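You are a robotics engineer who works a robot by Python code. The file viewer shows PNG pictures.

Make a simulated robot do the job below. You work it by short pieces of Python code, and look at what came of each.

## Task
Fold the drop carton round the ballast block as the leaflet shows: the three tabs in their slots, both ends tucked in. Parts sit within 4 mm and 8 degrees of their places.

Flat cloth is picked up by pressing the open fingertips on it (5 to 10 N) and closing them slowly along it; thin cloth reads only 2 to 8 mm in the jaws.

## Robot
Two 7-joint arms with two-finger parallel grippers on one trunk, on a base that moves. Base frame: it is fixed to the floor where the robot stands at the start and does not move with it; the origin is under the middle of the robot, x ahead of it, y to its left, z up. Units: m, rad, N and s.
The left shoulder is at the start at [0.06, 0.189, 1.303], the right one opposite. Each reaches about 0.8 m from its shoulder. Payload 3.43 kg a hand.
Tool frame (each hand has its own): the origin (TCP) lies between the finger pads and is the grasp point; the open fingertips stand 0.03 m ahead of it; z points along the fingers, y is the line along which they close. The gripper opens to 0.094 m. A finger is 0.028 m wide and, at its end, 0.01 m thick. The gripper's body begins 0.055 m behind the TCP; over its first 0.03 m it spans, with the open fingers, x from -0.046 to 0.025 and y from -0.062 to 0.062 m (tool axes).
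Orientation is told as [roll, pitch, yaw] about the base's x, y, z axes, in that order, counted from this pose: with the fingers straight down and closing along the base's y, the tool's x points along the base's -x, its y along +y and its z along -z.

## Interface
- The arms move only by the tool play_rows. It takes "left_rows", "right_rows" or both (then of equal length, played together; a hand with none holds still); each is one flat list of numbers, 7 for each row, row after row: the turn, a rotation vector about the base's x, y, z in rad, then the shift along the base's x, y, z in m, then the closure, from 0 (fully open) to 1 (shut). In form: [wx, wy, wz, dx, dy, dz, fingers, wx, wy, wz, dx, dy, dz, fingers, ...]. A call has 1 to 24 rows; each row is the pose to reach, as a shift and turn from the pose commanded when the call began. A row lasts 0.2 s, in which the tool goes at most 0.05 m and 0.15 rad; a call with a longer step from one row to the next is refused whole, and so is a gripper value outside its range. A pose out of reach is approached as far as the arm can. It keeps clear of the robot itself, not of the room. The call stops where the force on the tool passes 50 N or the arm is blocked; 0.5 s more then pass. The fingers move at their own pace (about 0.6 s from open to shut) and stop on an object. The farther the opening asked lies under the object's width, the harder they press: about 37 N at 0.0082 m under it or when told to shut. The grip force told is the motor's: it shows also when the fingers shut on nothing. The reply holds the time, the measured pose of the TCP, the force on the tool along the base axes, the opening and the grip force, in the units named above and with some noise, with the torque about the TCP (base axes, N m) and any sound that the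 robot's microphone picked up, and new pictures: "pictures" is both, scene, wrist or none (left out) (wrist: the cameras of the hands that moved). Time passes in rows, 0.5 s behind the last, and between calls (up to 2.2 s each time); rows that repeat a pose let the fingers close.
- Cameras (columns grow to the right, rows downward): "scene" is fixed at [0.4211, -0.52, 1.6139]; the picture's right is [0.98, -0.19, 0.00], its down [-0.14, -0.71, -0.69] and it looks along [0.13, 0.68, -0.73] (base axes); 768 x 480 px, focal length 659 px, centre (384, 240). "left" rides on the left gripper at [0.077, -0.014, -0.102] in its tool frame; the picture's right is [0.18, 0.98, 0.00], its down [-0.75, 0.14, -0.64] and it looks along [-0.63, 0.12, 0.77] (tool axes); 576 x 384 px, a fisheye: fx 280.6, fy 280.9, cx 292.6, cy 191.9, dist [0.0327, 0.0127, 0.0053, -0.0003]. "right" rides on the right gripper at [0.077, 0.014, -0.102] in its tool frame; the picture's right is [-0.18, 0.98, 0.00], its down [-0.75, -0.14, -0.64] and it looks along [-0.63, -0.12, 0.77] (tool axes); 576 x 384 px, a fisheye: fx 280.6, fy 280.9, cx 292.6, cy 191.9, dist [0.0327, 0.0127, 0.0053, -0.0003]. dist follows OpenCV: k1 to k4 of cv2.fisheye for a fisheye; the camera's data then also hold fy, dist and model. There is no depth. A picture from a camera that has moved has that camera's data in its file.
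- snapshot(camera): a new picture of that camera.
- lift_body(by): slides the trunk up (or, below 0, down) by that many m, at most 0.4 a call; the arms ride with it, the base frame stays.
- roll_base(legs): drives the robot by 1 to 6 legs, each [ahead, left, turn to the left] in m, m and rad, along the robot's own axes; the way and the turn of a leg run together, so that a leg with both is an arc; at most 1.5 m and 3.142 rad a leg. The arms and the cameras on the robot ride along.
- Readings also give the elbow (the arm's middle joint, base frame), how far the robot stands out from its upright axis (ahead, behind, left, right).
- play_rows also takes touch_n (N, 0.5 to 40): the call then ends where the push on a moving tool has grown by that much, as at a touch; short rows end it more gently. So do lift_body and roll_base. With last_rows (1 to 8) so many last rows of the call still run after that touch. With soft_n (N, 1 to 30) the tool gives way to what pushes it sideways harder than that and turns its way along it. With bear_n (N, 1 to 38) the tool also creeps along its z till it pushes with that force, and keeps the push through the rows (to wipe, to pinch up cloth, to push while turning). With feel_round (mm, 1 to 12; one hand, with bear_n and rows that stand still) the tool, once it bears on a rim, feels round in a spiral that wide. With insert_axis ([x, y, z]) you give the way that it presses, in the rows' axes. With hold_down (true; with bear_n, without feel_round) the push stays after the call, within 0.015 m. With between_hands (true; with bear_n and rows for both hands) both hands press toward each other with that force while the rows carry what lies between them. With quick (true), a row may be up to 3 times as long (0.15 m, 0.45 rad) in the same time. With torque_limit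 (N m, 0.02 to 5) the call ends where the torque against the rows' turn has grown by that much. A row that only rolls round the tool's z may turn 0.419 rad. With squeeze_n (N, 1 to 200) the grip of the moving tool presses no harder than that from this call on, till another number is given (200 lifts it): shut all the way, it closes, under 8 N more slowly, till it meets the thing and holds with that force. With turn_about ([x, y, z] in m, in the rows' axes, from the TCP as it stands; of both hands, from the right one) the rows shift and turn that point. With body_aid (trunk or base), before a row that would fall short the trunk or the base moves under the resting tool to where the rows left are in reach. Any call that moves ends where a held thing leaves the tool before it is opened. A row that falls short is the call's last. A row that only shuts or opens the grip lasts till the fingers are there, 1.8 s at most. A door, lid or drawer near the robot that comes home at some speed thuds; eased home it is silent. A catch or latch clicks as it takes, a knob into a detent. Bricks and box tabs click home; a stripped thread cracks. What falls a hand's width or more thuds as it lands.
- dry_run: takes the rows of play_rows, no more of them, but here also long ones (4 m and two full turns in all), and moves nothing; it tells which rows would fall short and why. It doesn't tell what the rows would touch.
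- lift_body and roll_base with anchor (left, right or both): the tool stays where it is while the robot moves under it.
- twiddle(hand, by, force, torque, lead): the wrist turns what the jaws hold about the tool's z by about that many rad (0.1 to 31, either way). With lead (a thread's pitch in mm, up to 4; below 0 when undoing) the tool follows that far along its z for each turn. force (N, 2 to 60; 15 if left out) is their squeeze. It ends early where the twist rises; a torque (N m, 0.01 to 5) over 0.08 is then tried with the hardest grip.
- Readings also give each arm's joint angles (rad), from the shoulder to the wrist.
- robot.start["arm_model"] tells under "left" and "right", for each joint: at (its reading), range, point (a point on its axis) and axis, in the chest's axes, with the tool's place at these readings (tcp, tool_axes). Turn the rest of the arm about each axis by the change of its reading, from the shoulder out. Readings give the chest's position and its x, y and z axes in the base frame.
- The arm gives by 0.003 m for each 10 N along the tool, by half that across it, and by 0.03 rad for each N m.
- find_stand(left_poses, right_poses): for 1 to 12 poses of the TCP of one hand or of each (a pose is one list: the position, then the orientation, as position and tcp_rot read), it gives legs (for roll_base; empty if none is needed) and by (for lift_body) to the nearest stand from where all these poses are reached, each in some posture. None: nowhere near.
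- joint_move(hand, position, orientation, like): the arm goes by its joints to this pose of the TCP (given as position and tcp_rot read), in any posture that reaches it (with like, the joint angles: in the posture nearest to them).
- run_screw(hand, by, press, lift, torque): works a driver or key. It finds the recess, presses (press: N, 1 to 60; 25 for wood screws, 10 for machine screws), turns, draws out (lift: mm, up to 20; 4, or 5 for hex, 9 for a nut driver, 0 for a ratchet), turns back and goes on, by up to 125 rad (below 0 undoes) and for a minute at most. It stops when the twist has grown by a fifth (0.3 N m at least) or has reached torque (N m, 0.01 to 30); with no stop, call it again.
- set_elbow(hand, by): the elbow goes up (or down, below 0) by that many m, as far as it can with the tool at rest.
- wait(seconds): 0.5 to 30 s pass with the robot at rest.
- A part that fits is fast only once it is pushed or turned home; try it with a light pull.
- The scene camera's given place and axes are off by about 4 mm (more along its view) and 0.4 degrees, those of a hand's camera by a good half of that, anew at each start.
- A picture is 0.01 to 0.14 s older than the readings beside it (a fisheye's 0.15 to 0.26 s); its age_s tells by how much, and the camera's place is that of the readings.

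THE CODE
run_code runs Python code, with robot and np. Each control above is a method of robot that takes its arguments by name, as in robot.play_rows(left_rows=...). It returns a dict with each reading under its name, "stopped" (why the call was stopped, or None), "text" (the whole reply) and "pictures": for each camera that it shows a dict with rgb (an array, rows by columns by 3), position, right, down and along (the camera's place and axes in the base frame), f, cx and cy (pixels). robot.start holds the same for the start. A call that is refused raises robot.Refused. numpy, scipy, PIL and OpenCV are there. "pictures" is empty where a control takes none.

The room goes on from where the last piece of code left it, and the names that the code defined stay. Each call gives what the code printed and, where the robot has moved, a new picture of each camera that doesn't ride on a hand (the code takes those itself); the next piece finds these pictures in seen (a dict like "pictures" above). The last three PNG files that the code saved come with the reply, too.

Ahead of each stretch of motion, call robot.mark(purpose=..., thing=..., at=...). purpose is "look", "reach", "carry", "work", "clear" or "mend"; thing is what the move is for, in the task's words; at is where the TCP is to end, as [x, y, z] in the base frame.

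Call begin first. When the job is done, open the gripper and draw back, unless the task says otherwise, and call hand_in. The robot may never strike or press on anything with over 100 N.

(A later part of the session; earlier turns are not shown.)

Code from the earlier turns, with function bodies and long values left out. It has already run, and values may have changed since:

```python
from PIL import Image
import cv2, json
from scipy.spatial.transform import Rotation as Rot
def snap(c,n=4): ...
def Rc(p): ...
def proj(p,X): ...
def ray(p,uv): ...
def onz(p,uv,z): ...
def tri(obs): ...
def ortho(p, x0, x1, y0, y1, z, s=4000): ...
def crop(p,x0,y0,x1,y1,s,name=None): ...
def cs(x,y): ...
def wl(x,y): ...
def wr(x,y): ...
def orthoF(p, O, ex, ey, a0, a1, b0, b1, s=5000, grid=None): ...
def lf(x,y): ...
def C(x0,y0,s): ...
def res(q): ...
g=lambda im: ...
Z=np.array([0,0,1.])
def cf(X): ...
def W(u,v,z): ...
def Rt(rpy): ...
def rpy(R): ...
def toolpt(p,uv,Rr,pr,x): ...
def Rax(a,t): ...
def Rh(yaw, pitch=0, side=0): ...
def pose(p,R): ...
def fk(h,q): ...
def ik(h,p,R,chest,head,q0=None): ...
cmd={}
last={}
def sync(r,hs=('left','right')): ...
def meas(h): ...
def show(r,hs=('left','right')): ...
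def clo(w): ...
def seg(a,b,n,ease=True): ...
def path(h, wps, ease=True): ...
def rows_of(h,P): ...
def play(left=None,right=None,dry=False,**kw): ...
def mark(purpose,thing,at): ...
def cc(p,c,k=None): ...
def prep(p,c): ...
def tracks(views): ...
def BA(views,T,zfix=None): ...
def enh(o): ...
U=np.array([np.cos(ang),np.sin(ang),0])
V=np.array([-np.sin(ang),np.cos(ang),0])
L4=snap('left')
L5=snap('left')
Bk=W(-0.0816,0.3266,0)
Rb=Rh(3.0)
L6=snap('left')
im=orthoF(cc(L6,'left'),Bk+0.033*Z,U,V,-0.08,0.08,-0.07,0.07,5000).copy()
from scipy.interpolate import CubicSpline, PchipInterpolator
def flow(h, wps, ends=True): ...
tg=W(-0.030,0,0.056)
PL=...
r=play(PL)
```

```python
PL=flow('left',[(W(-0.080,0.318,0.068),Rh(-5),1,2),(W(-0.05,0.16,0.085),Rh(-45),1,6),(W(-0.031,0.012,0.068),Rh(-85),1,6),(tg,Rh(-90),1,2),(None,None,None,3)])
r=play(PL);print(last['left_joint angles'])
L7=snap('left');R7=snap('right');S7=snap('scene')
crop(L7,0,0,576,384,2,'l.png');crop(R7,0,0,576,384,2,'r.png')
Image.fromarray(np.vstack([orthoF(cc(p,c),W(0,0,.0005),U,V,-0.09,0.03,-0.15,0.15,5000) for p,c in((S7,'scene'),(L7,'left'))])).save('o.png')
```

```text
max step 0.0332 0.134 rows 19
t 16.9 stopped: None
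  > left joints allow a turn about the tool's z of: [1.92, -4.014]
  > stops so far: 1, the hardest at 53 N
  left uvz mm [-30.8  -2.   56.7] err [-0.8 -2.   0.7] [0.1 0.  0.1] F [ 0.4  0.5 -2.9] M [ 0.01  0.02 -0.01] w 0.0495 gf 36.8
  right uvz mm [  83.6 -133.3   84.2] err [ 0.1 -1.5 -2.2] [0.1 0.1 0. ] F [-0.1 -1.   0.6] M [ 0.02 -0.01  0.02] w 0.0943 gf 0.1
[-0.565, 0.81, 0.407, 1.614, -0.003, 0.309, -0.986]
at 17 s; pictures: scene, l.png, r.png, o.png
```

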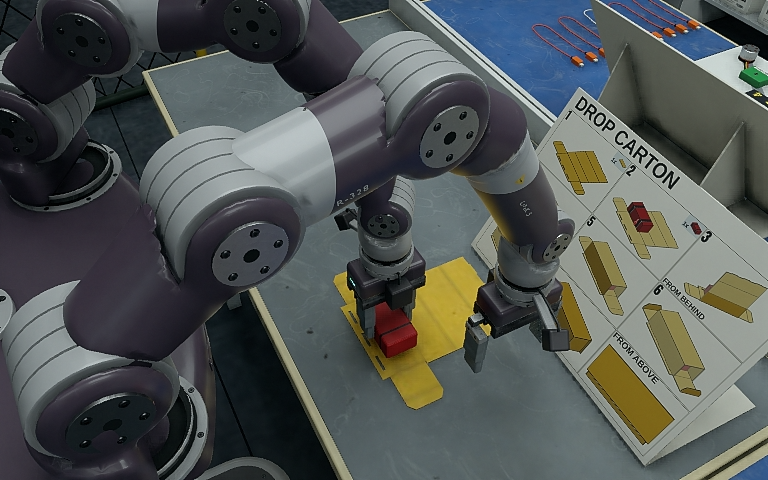

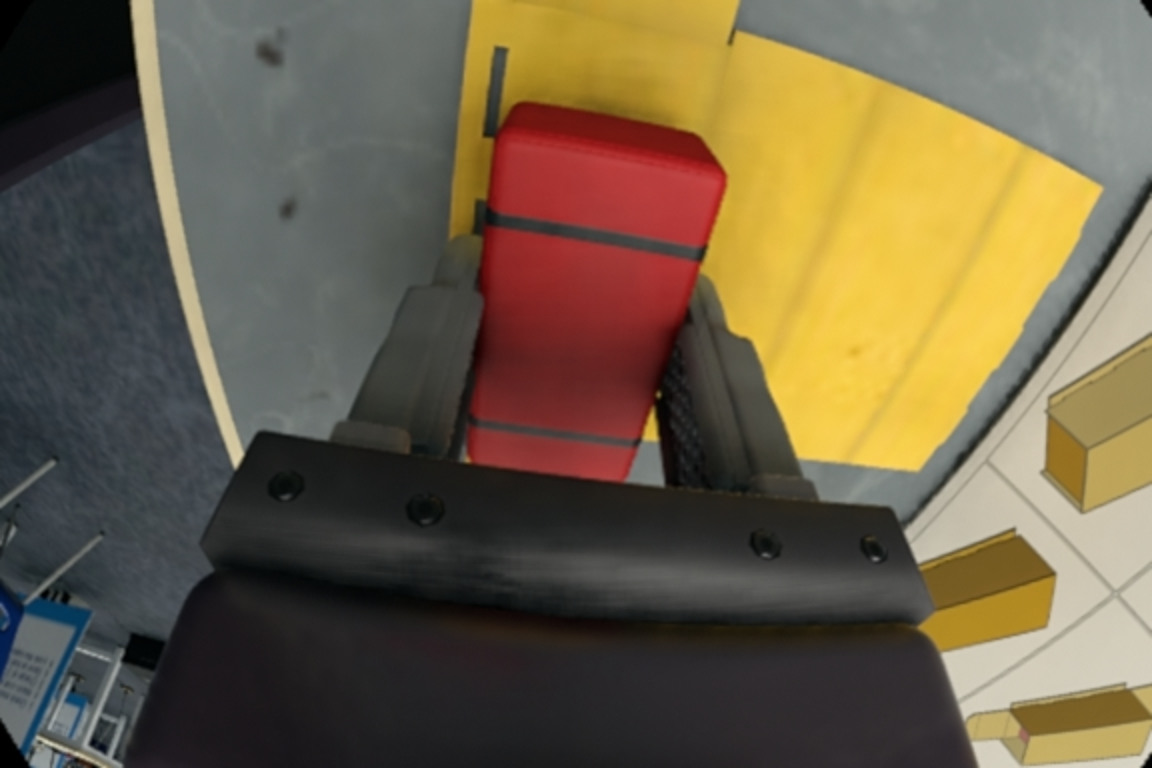

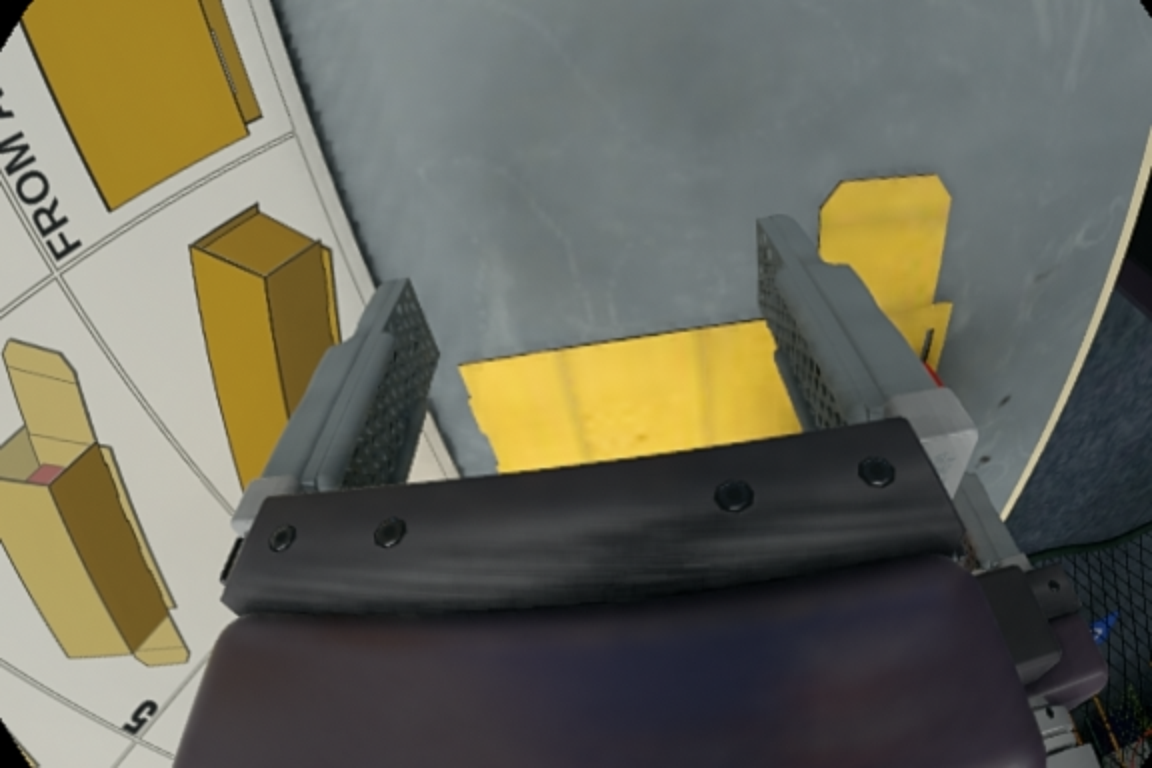

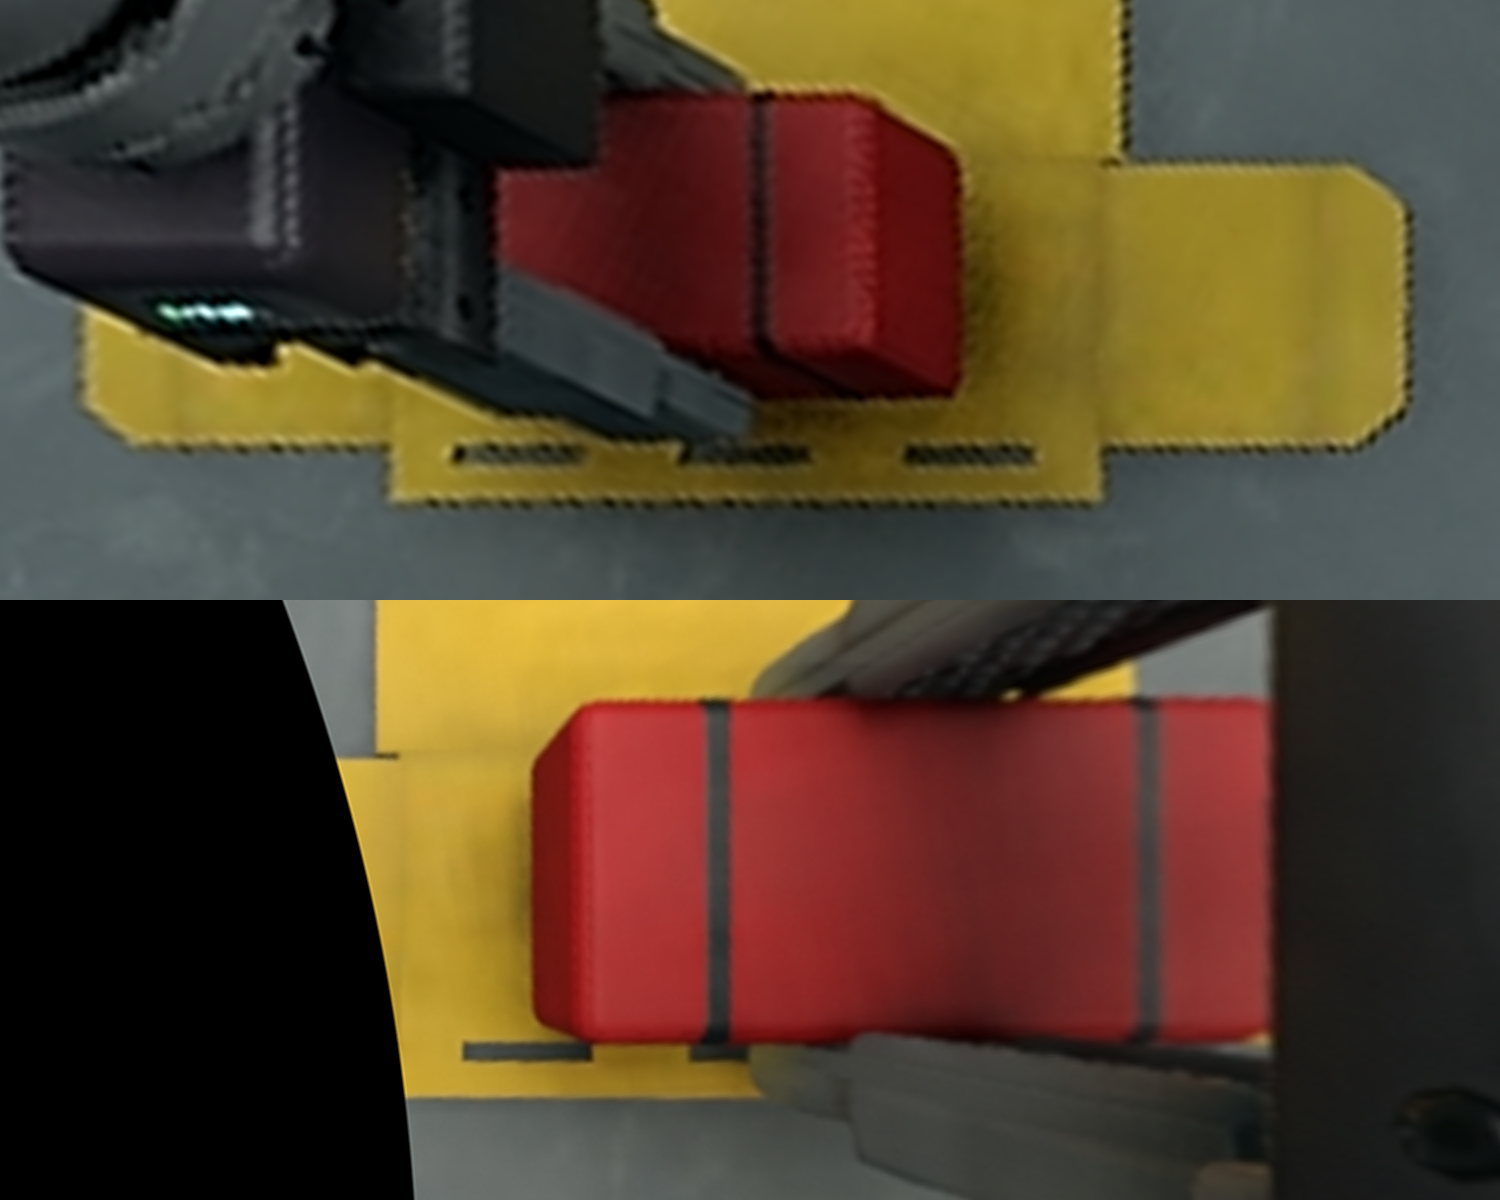

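```python
cl=cc(L7,'left');c=cf(cl['position']);print(c)
bv=c[1]+(-0.0366-c[1])/1.433;bu=c[0]+(-0.0243-c[0])/1.40;print(bu,bv)
d=np.clip([-0.0308-bu,-0.0008-bv],-0.003,0.003);print(d)
p=cmd['left'][0]+d[0]*U+d[1]*V
mark('carry','ballast block',p-0.013*Z)
r=play(path('left',[(p-0.007*Z,None,None,2),(p-0.018*Z,None,None,6)],ease=False),touch_n=5)
L8=snap('left');S8=snap('scene')
Image.fromarray(np.vstack([orthoF(cc(p_,c_),W(0,0,z),U,V,-0.08,0.01,-0.15,0.15,4000) for p_,c_,z in((S8,'scene',0.001),(S8,'scene',0.034),(L8,'left',0.001),(L8,'left',0.034))])).save('o.png')
Image.fromarray(orthoF(cc(L8,'left'),W(0,0,0.001),U,V,0.09,0.2,-0.1,0.1,6000)).save('e.png')
```

```text
[-0.04210185  0.0773293   0.15796884]
-0.029386242672188277 -0.0021747468190131264
[-0.00141376  0.00137475]
t 19.0 stopped: stopped in row 8 (left hand): the force on the tool changed by as much as was asked; the commanded pose now lies on the row's line, as far along as the tool got
  > left joints allow a turn about the tool's z of: [1.92, -4.014]
  > stops so far: 1, the hardest at 53 N
  > stopped in row 8 (left hand): the force on the tool changed by as much as was asked; the commanded pose now lies on the row's line, as far along as the tool got
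  left uvz mm [-31.2   0.2  44.4] err [0. 0. 0.] [0. 0. 0.] F [-0.7 -0.2 -2.1] M [ 0.   -0.03  0.  ] w 0.0495 gf 36.5
  right uvz mm [  83.7 -133.4   84.2] err [ 0.2 -1.5 -2.2] [0.1 0.1 0. ] F [ 1.  -0.3 -0.4] M [-0.03 -0.    0.  ] w 0.0943 gf 0.0
at 19 s; pictures: scene, o.png, e.png
```

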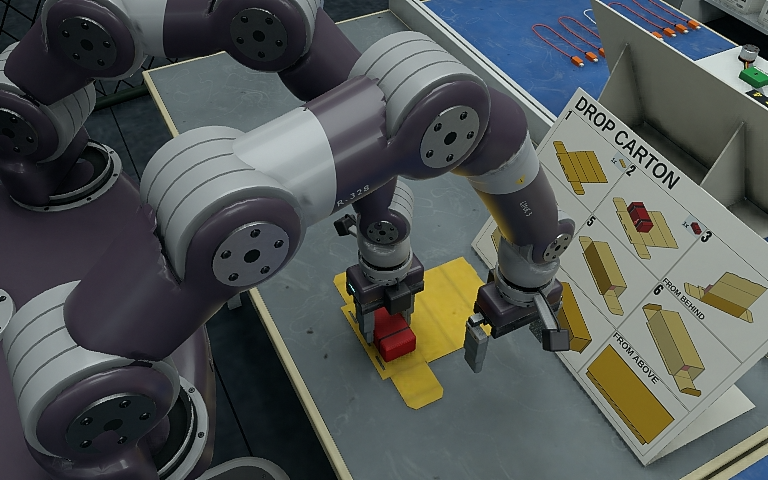

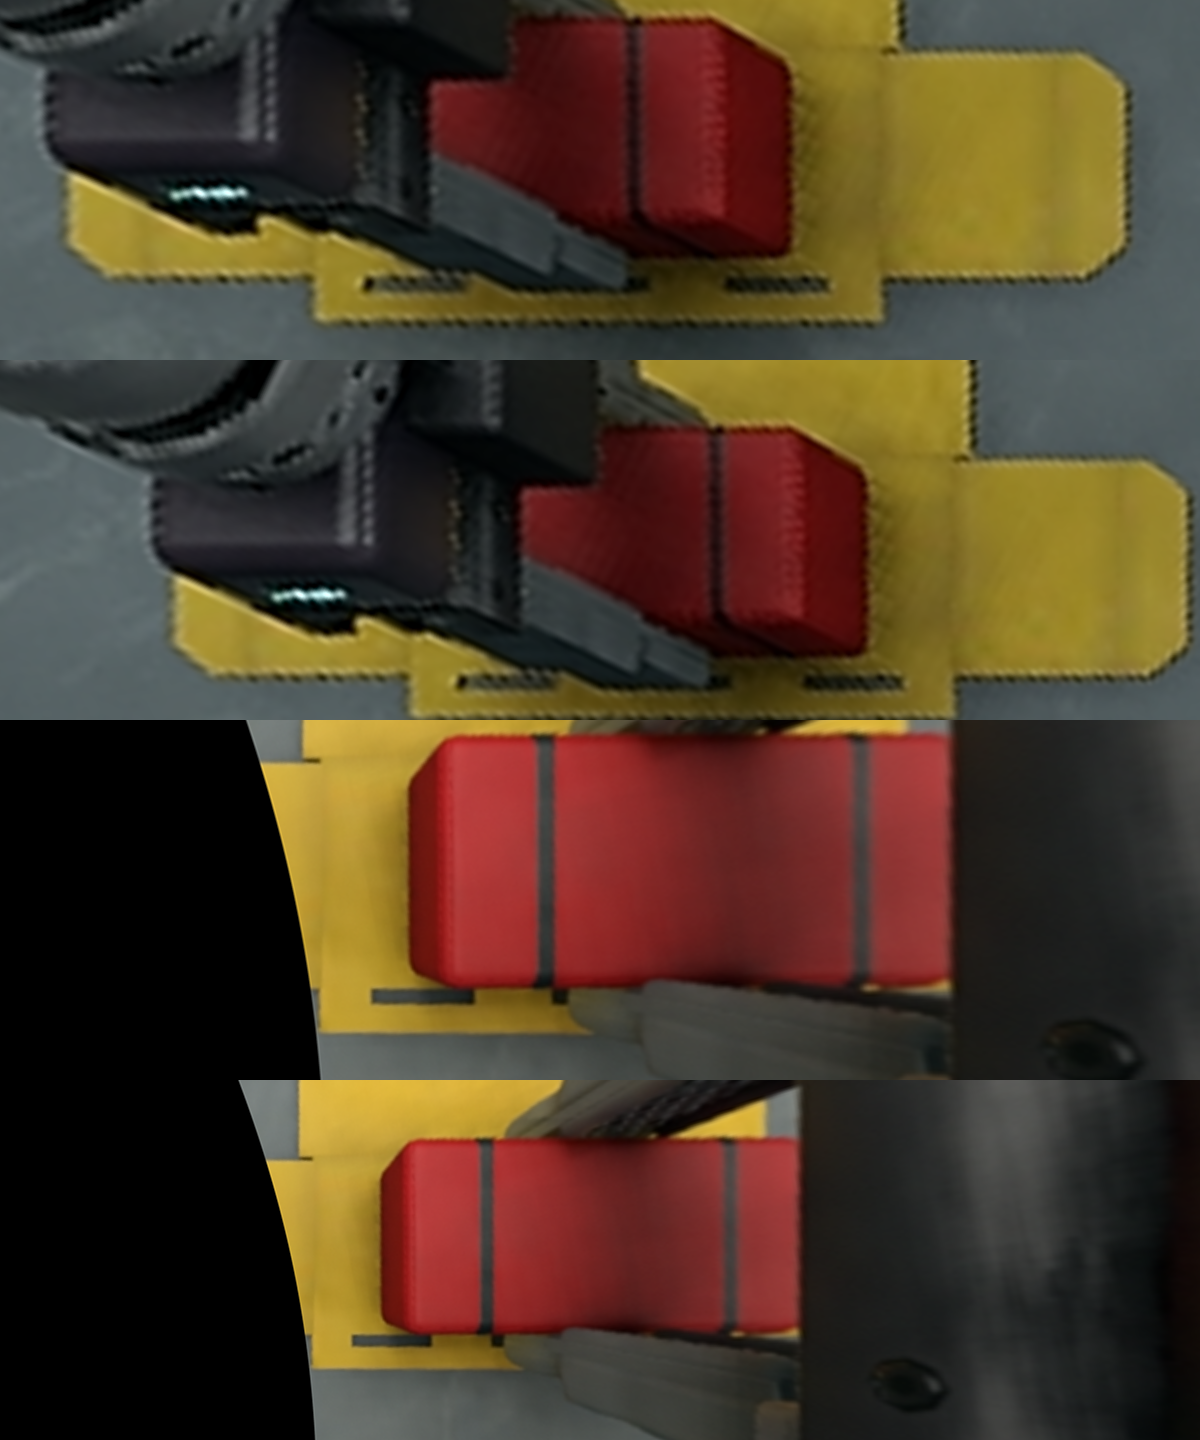

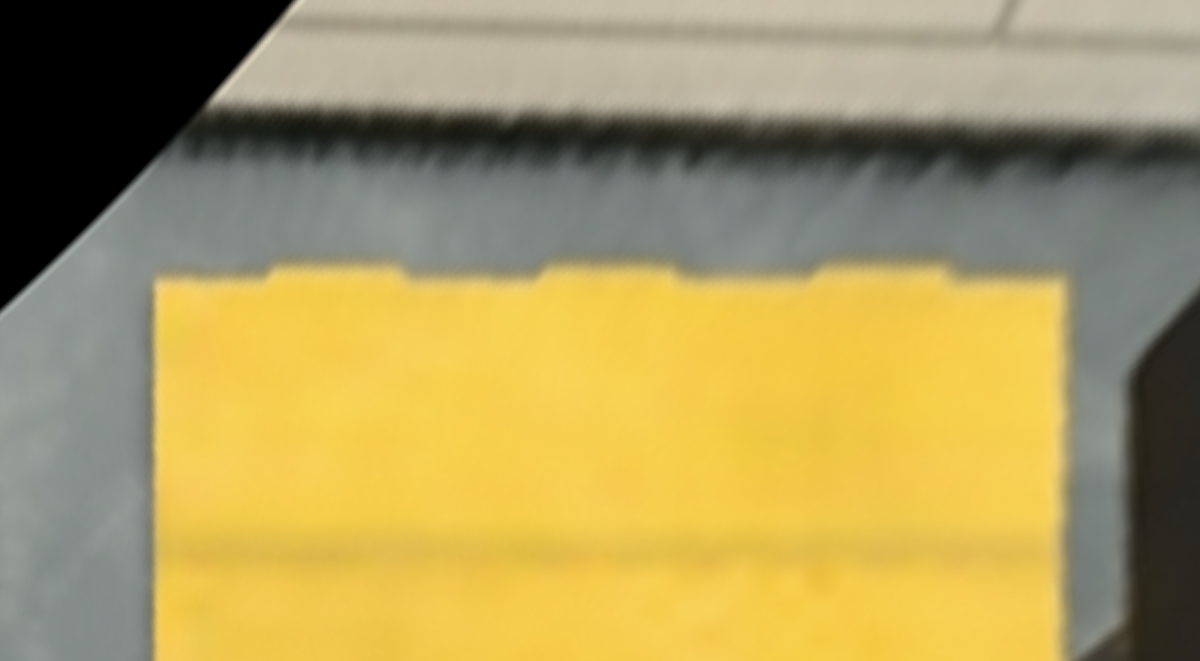

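```python
mark('clear','ballast block',cmd['left'][0])
r=play(path('left',[(None,None,clo(0.066),1)]))
RL=Rh(-90,0,30);pL=W(-0.030,0.106,0.003)-RL@np.array([0.014,0,0.030])
RR=Rh(90,1.5)
def farpad(u,v,z,R,w=0.094): # TCP for the far finger's pad edge at u,v,z (tool -y is +u at yaw 90)
    s=np.sign(R[:,1]@U);return W(u,v,z)-R@np.array([0,s*w/2,0.030])
pR=farpad(0.158,0.0,0.012,RR)
mark('reach','drop carton',pR)
p0=cmd['left'][0]
PL=flow('left',[(p0+0.035*V+0.006*Z,Rh(-90,0,7),None,2),(pL-0.012*V+0.016*Z,Rh(-90,0,26),None,4),(pL+0.008*Z,RL,clo(0.026),3),(None,None,None,3)])
PR=flow('right',[(None,None,None,2),(W(0.102,-0.07,0.07),Rh(90,1),None,4),(pR,RR,None,5),(None,None,None,1)])
play(PL,PR,dry=True)
r=play(PL,PR);print(last['left_joint angles'],last['right_joint angles'])
L9=snap('left');R9=snap('right');S9=snap('scene')
crop(L9,0,0,576,384,2,'l.png');crop(R9,60,0,516,280,3,'r.png')
```

```text
t 19.6 stopped: None
  > left joints allow a turn about the tool's z of: [1.92, -4.014]
  > stops so far: 1, the hardest at 53 N
  left uvz mm [-30.3   0.5  42.7] err [ 0.8  0.3 -1.7] [0.1 0.  0. ] F [ 0.8  0.1 -0.8] M [ 0.02 -0.01 -0.03] w 0.0665 gf 0.2
  right uvz mm [  83.5 -133.3   84.2] err [-0.  -1.5 -2.2] [0.1 0.1 0. ] F [-0.6 -0.2  0. ] M [0.01 0.02 0.02] w 0.0943 gf 0.1
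max step 0.0183 0.099 rows 12
max step 0.0219 0.006 rows 12
every row is in reach
t 22.5 stopped: None
  > left joints allow a turn about the tool's z of: [0.524, -6.109]
  > right joints allow a turn about the tool's z of: [4.189, -1.745]
  > stops so far: 1, the hardest at 53 N
  left uvz mm [-30.2 110.8  44.9] err [-0.2  1.9  0.9] [ 0.  -0.3 -0.2] F [-0.3  0.8 -0.3] M [-0.01 -0.01  0.03] w 0.0264 gf 0.0
  right uvz mm [110.8   0.5  42.3] err [-1.   0.5 -0.9] [-0.1  0.3 -0. ] F [0.7 0.1 0.5] M [ 0.01 -0.01  0.02] w 0.0943 gf 0.0
[0.012, 0.429, 1.229, 1.21, 1.141, 0.583, -2.644] [-0.344, 1.187, 0.176, 1.089, 0.012, 0.717, -1.248]
at 22 s; pictures: scene, l.png, r.png
```

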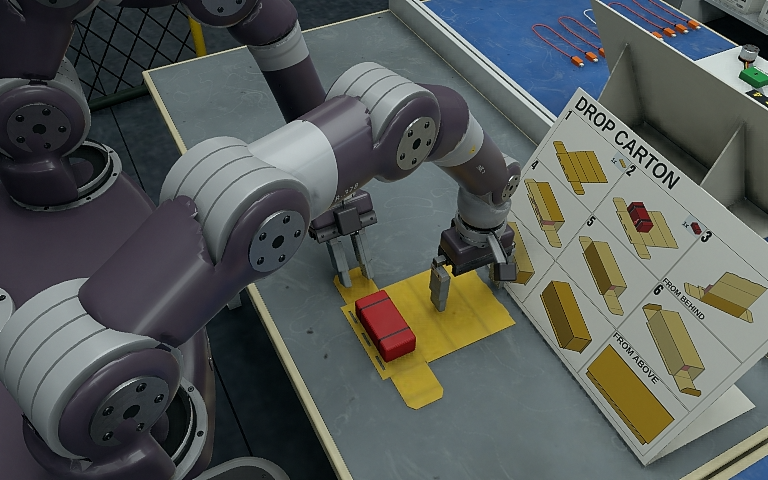

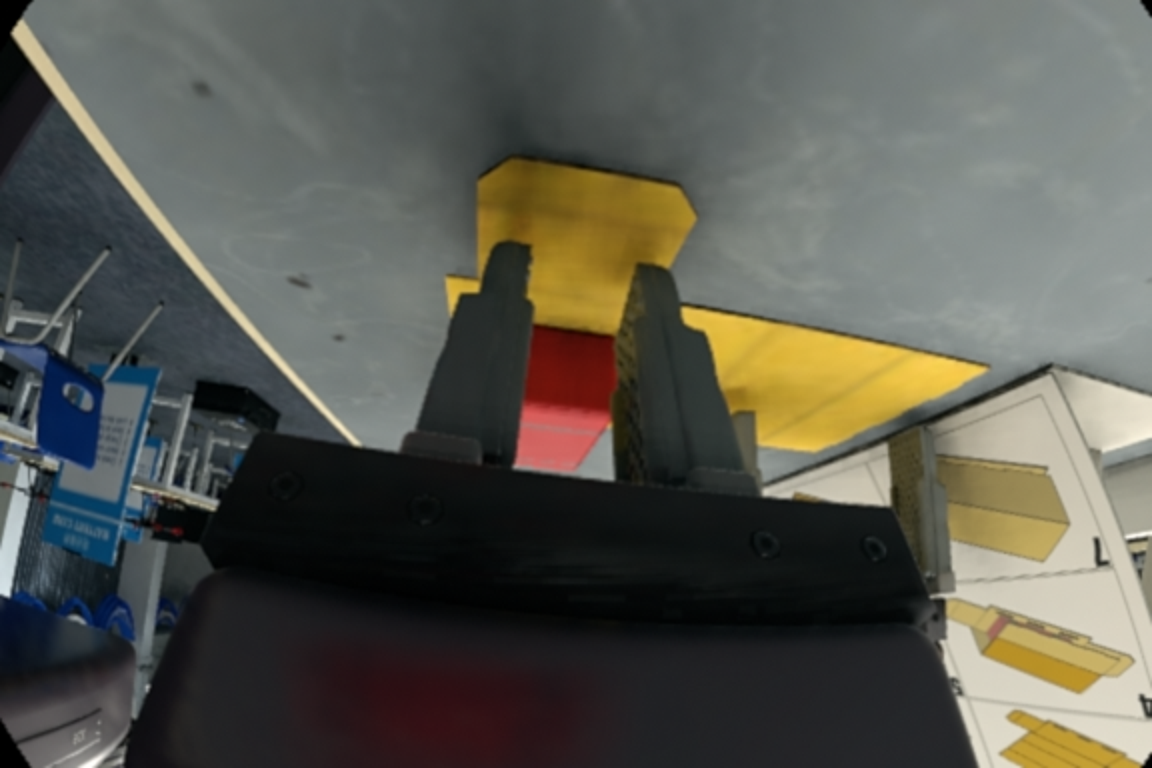

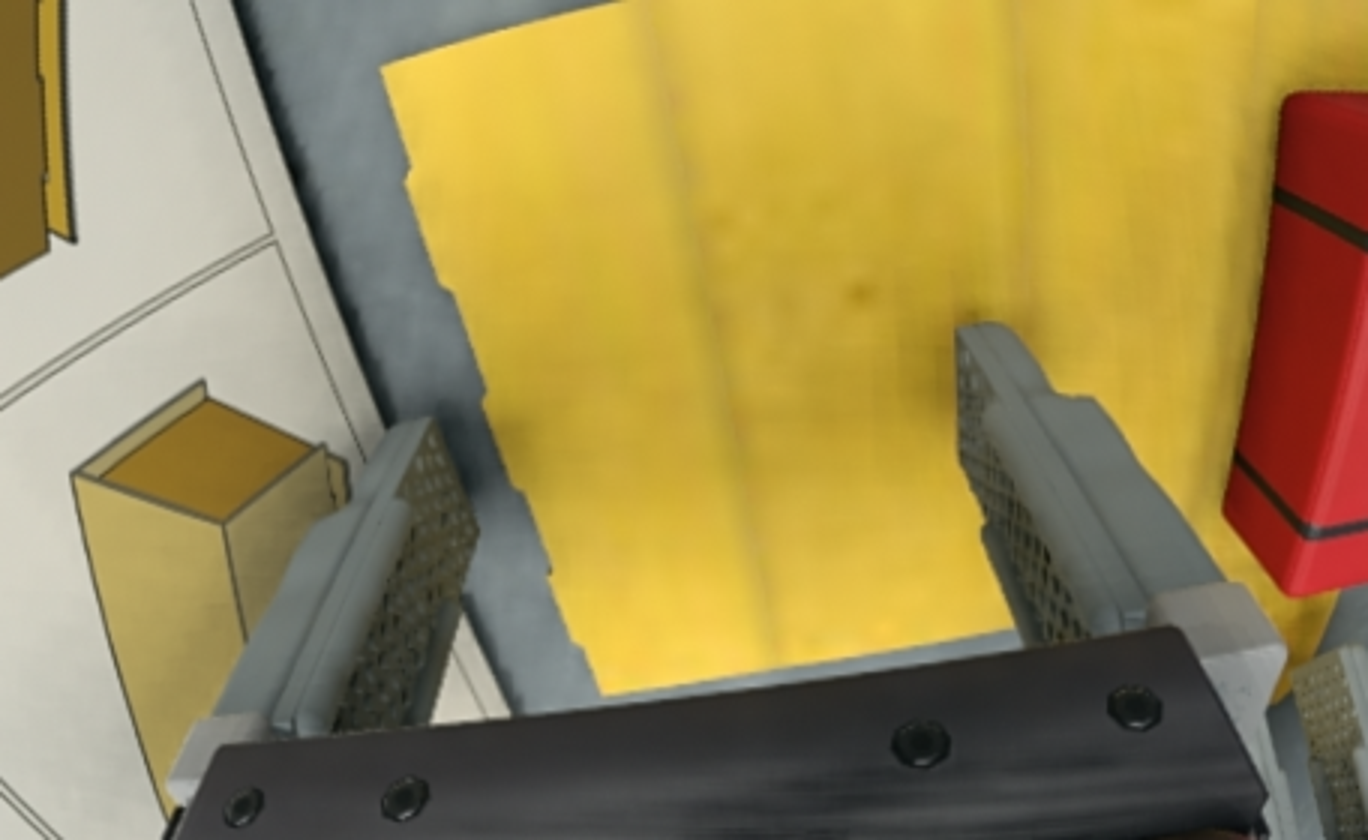

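```python
mark('work','drop carton',pL)
p0=cmd['left'][0]
PL=path('left',[(p0-0.006*Z,None,None,2),(None,None,None,5)])
try:
    r=play(PL,bear_n=12,hold_down=True,insert_axis=[0,0,-1])
except robot.Refused as e:
    print('refused',e);raise
mark('reach','drop carton',cmd['right'][0]-0.011*Z)
p0=cmd['right'][0]
r=play(right=path('right',[(p0-0.006*Z,None,None,2),(p0-0.015*Z,None,None,7)],ease=False),touch_n=3)
def padpt(h,s):
    p,R=meas(h);return (cf(p+R@np.array([0,s*last[h+'_width']/2,0.030]))*1000).round(1)
print(padpt('right',-1),padpt('right',1))
L9=snap('left');R9=snap('right');S9=snap('scene')
crop(L9,200,50,520,270,4,'l.png');crop(R9,160,100,300,250,8,'r.png')
```

```text
t 24.0 stopped: None
  > left joints allow a turn about the tool's z of: [0.524, -6.109]
  > stops so far: 1, the hardest at 53 N
  left uvz mm [-30.6 111.2  36.6] err [0. 0. 0.] [0. 0. 0.] F [-1.4 -0.2 12.1] M [-0.05  0.1   0.02] w 0.0266 gf 0.5
  right uvz mm [110.3   0.2  42.5] err [-1.5  0.2 -0.7] [-0.1  0.3 -0. ] F [-0.2 -0.4  0.1] M [-0.01 -0.02 -0.02] w 0.0943 gf 0.0
t 26.0 stopped: stopped in row 7 (right hand): the force on the tool changed by as much as was asked; the commanded pose now lies on the row's line, as far along as the tool got
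  > right joints allow a turn about the tool's z of: [4.189, -1.745]
  > stops so far: 1, the hardest at 53 N
  > stopped in row 7 (right hand): the force on the tool changed by as much as was asked; the commanded pose now lies on the row's line, as far along as the tool got
  left uvz mm [-30.6 111.2  36.6] err [0. 0. 0.] [0. 0. 0.] F [-0.7 -0.9 12.8] M [-0.08  0.11 -0.03] w 0.0266 gf 1.1
  right uvz mm [110.    0.2  33.7] err [0. 0. 0.] [0. 0. 0.] F [0.7 0.4 0.7] M [-0.02 -0.02  0.  ] w 0.0943 gf 0.1
[1.564e+02 1.000e-01 2.500e+00] [62.1  0.3  4.9]
at 26 s; pictures: scene, l.png, r.png
```

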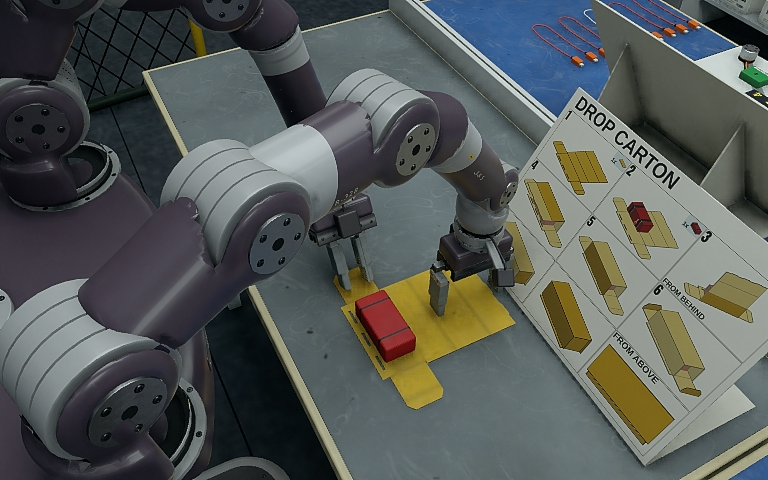

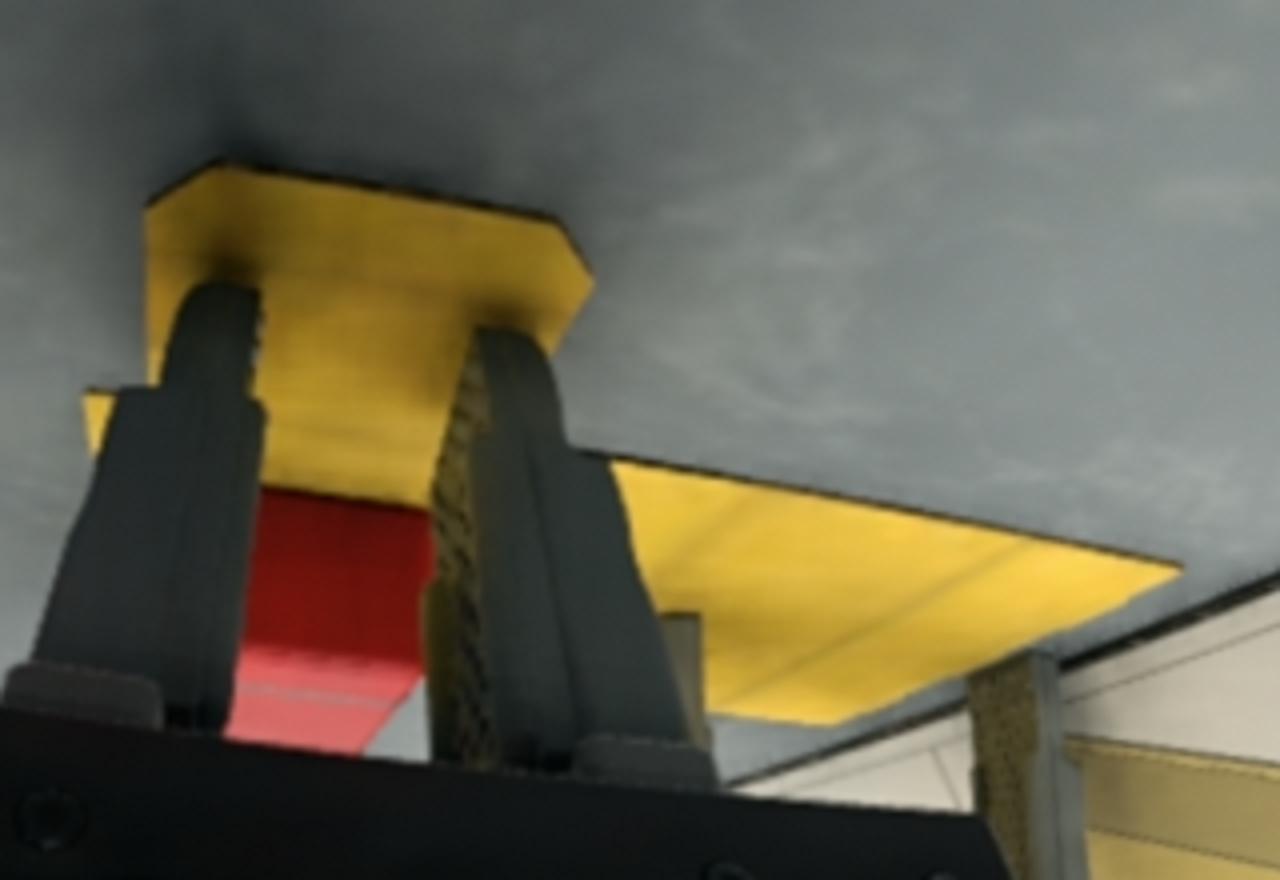

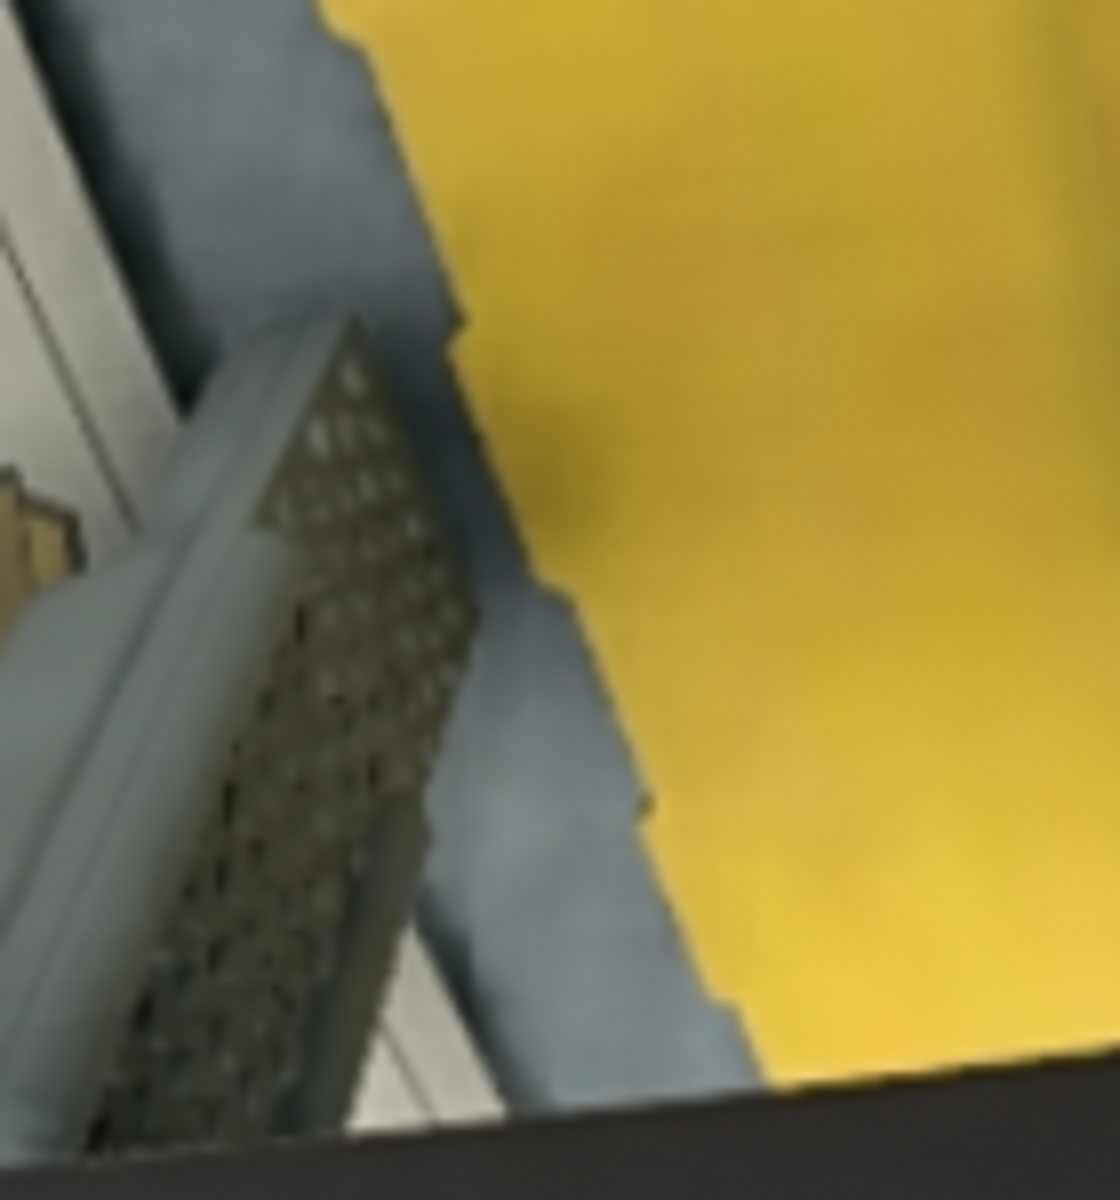

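```python
p0=cmd['right'][0]
mark('reach','drop carton',p0-0.006*U)
r=play(right=path('right',[(p0-0.002*U-0.0002*Z,None,None,1),(p0-0.009*U-0.0002*Z,None,None,7)],ease=False),touch_n=3.5)
print(padpt('right',-1),padpt('right',1))
L9=snap('left');R9=snap('right')
crop(L9,200,50,520,270,4,'l.png');crop(R9,160,100,300,250,8,'r.png')
```

```text
t 28.1 stopped: stopped in row 8 (right hand): the force on the tool changed by as much as was asked; the commanded pose now lies on the row's line, as far along as the tool got
  > right joints allow a turn about the tool's z of: [4.189, -1.745]
  > stops so far: 1, the hardest at 53 N
  > stopped in row 8 (right hand): the force on the tool changed by as much as was asked; the commanded pose now lies on the row's line, as far along as the tool got
  left uvz mm [-30.6 111.3  36.6] err [0.  0.1 0. ] [ 0.1 -0.  -0.1] F [-0.9 -0.9 12. ] M [-0.02  0.1  -0.07] w 0.0266 gf 1.0
  right uvz mm [104.7   0.3  33.9] err [0. 0. 0.] [0. 0. 0.] F [2.  0.1 0.5] M [ 0.   -0.03  0.03] w 0.0943 gf 0.0
[151.1   0.2   2.8] [56.8  0.2  5. ]
at 28 s; pictures: scene, l.png, r.png
```

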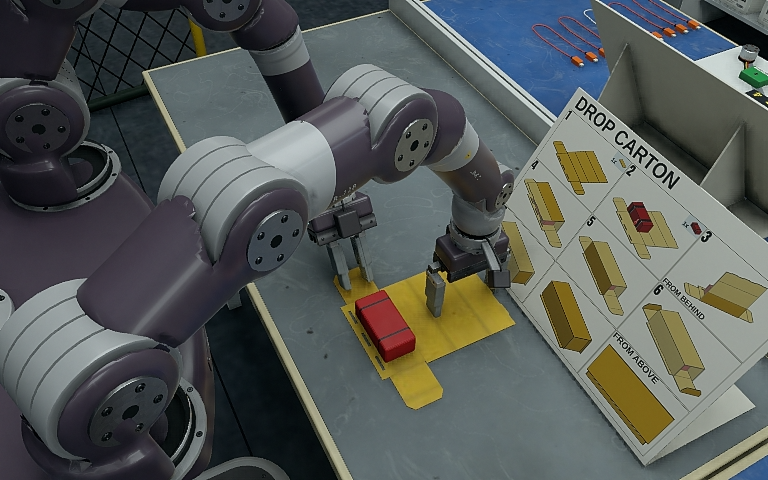

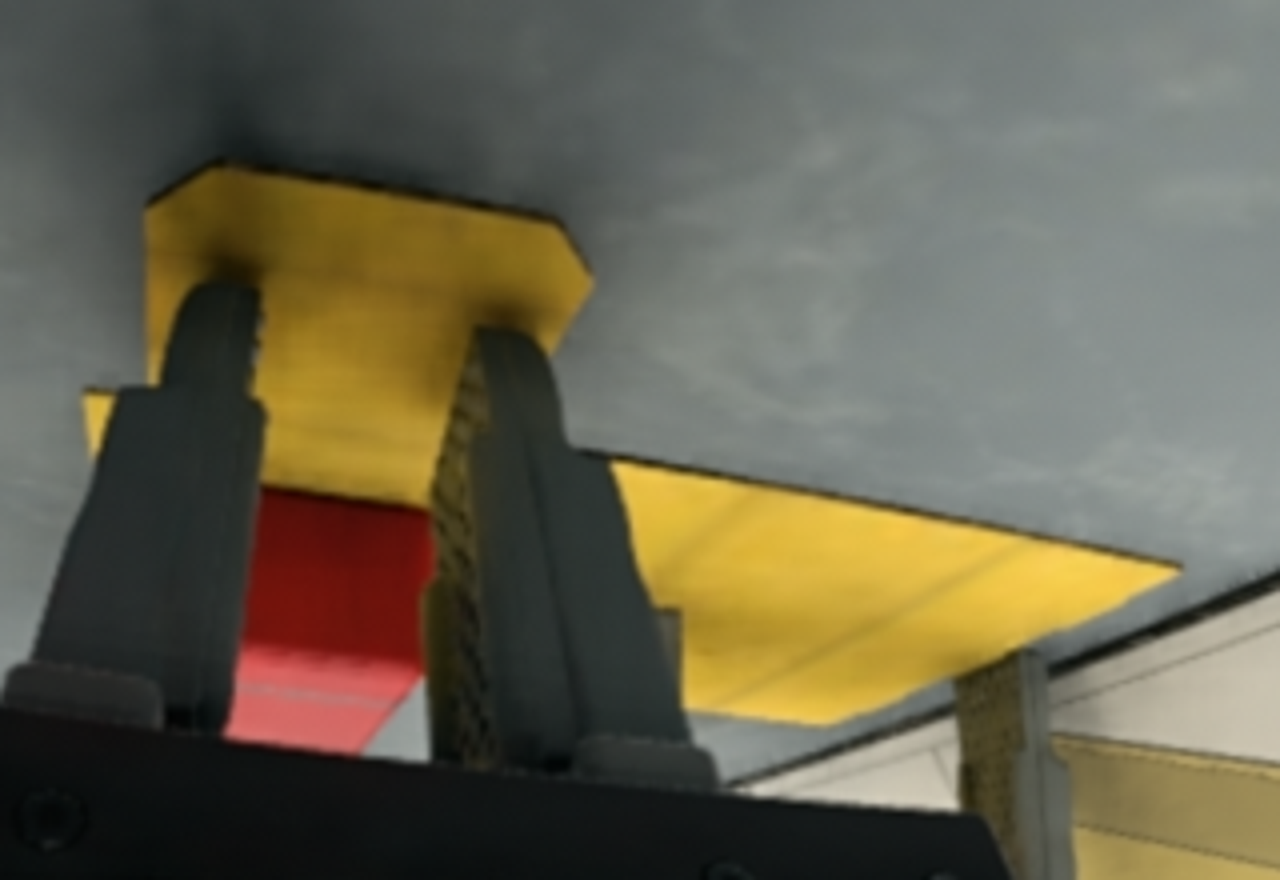

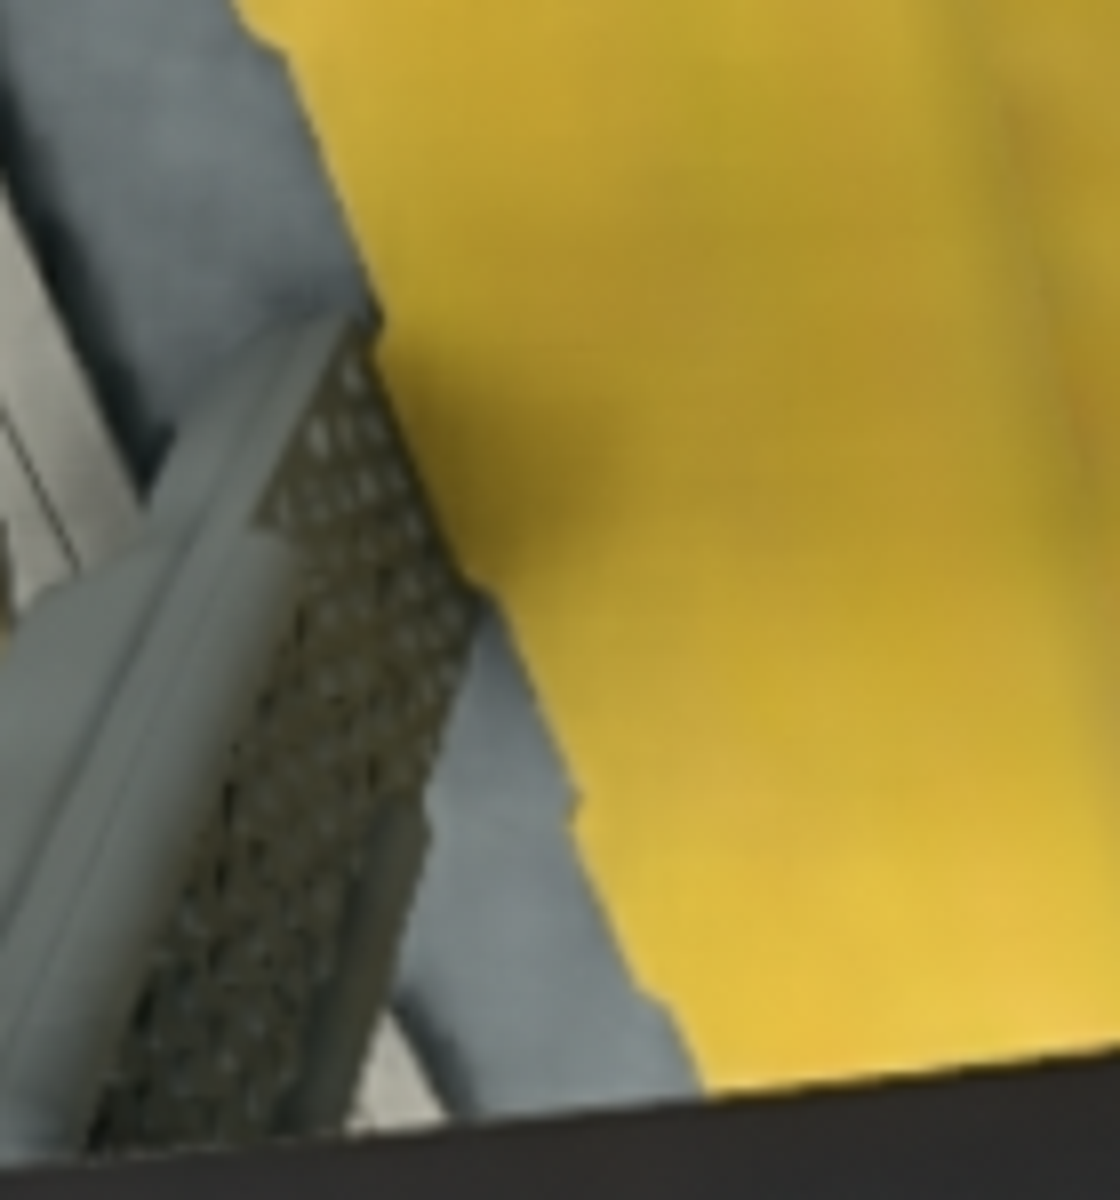

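```python
p0=cmd['right'][0];R_=cmd['right'][1]
P=[]
for z,dl in [(0,.5),(1,.7),(3,.8),(6,1.0),(10,1.3),(15,1.7),(20,2.2),(26,2.9),(26,2.9),(26,2.9)]:
    uu=np.sqrt((151-dl)**2-z*z)-151
    P.append([p0+uu/1000*U+z/1000*Z,R_,0])
mark('work','drop carton',P[-1][0])
r=play(right=P)
print(padpt('right',-1),padpt('right',1))
L9=snap('left');R9=snap('right')
crop(L9,200,50,520,270,4,'l.png');crop(R9,60,0,516,280,3,'r.png')
```

```text
t 30.2 stopped: None
  > right joints allow a turn about the tool's z of: [4.189, -1.745]
  > stops so far: 1, the hardest at 53 N
  left uvz mm [-30.6 111.3  36.6] err [0.  0.1 0. ] [ 0.1 -0.  -0.1] F [-1.3 -0.1 11.8] M [-0.07  0.12 -0.07] w 0.0266 gf 0.8
  right uvz mm [100.1   0.2  58.6] err [ 0.6 -0.1 -1.3] [ 0.1  0.2 -0. ] F [-0.1  0.7  0.2] M [-0.02 -0.    0.  ] w 0.0943 gf 0.1
[146.4   0.2  27.3] [52.1  0.2 29.9]
at 30 s; pictures: scene, l.png, r.png
```

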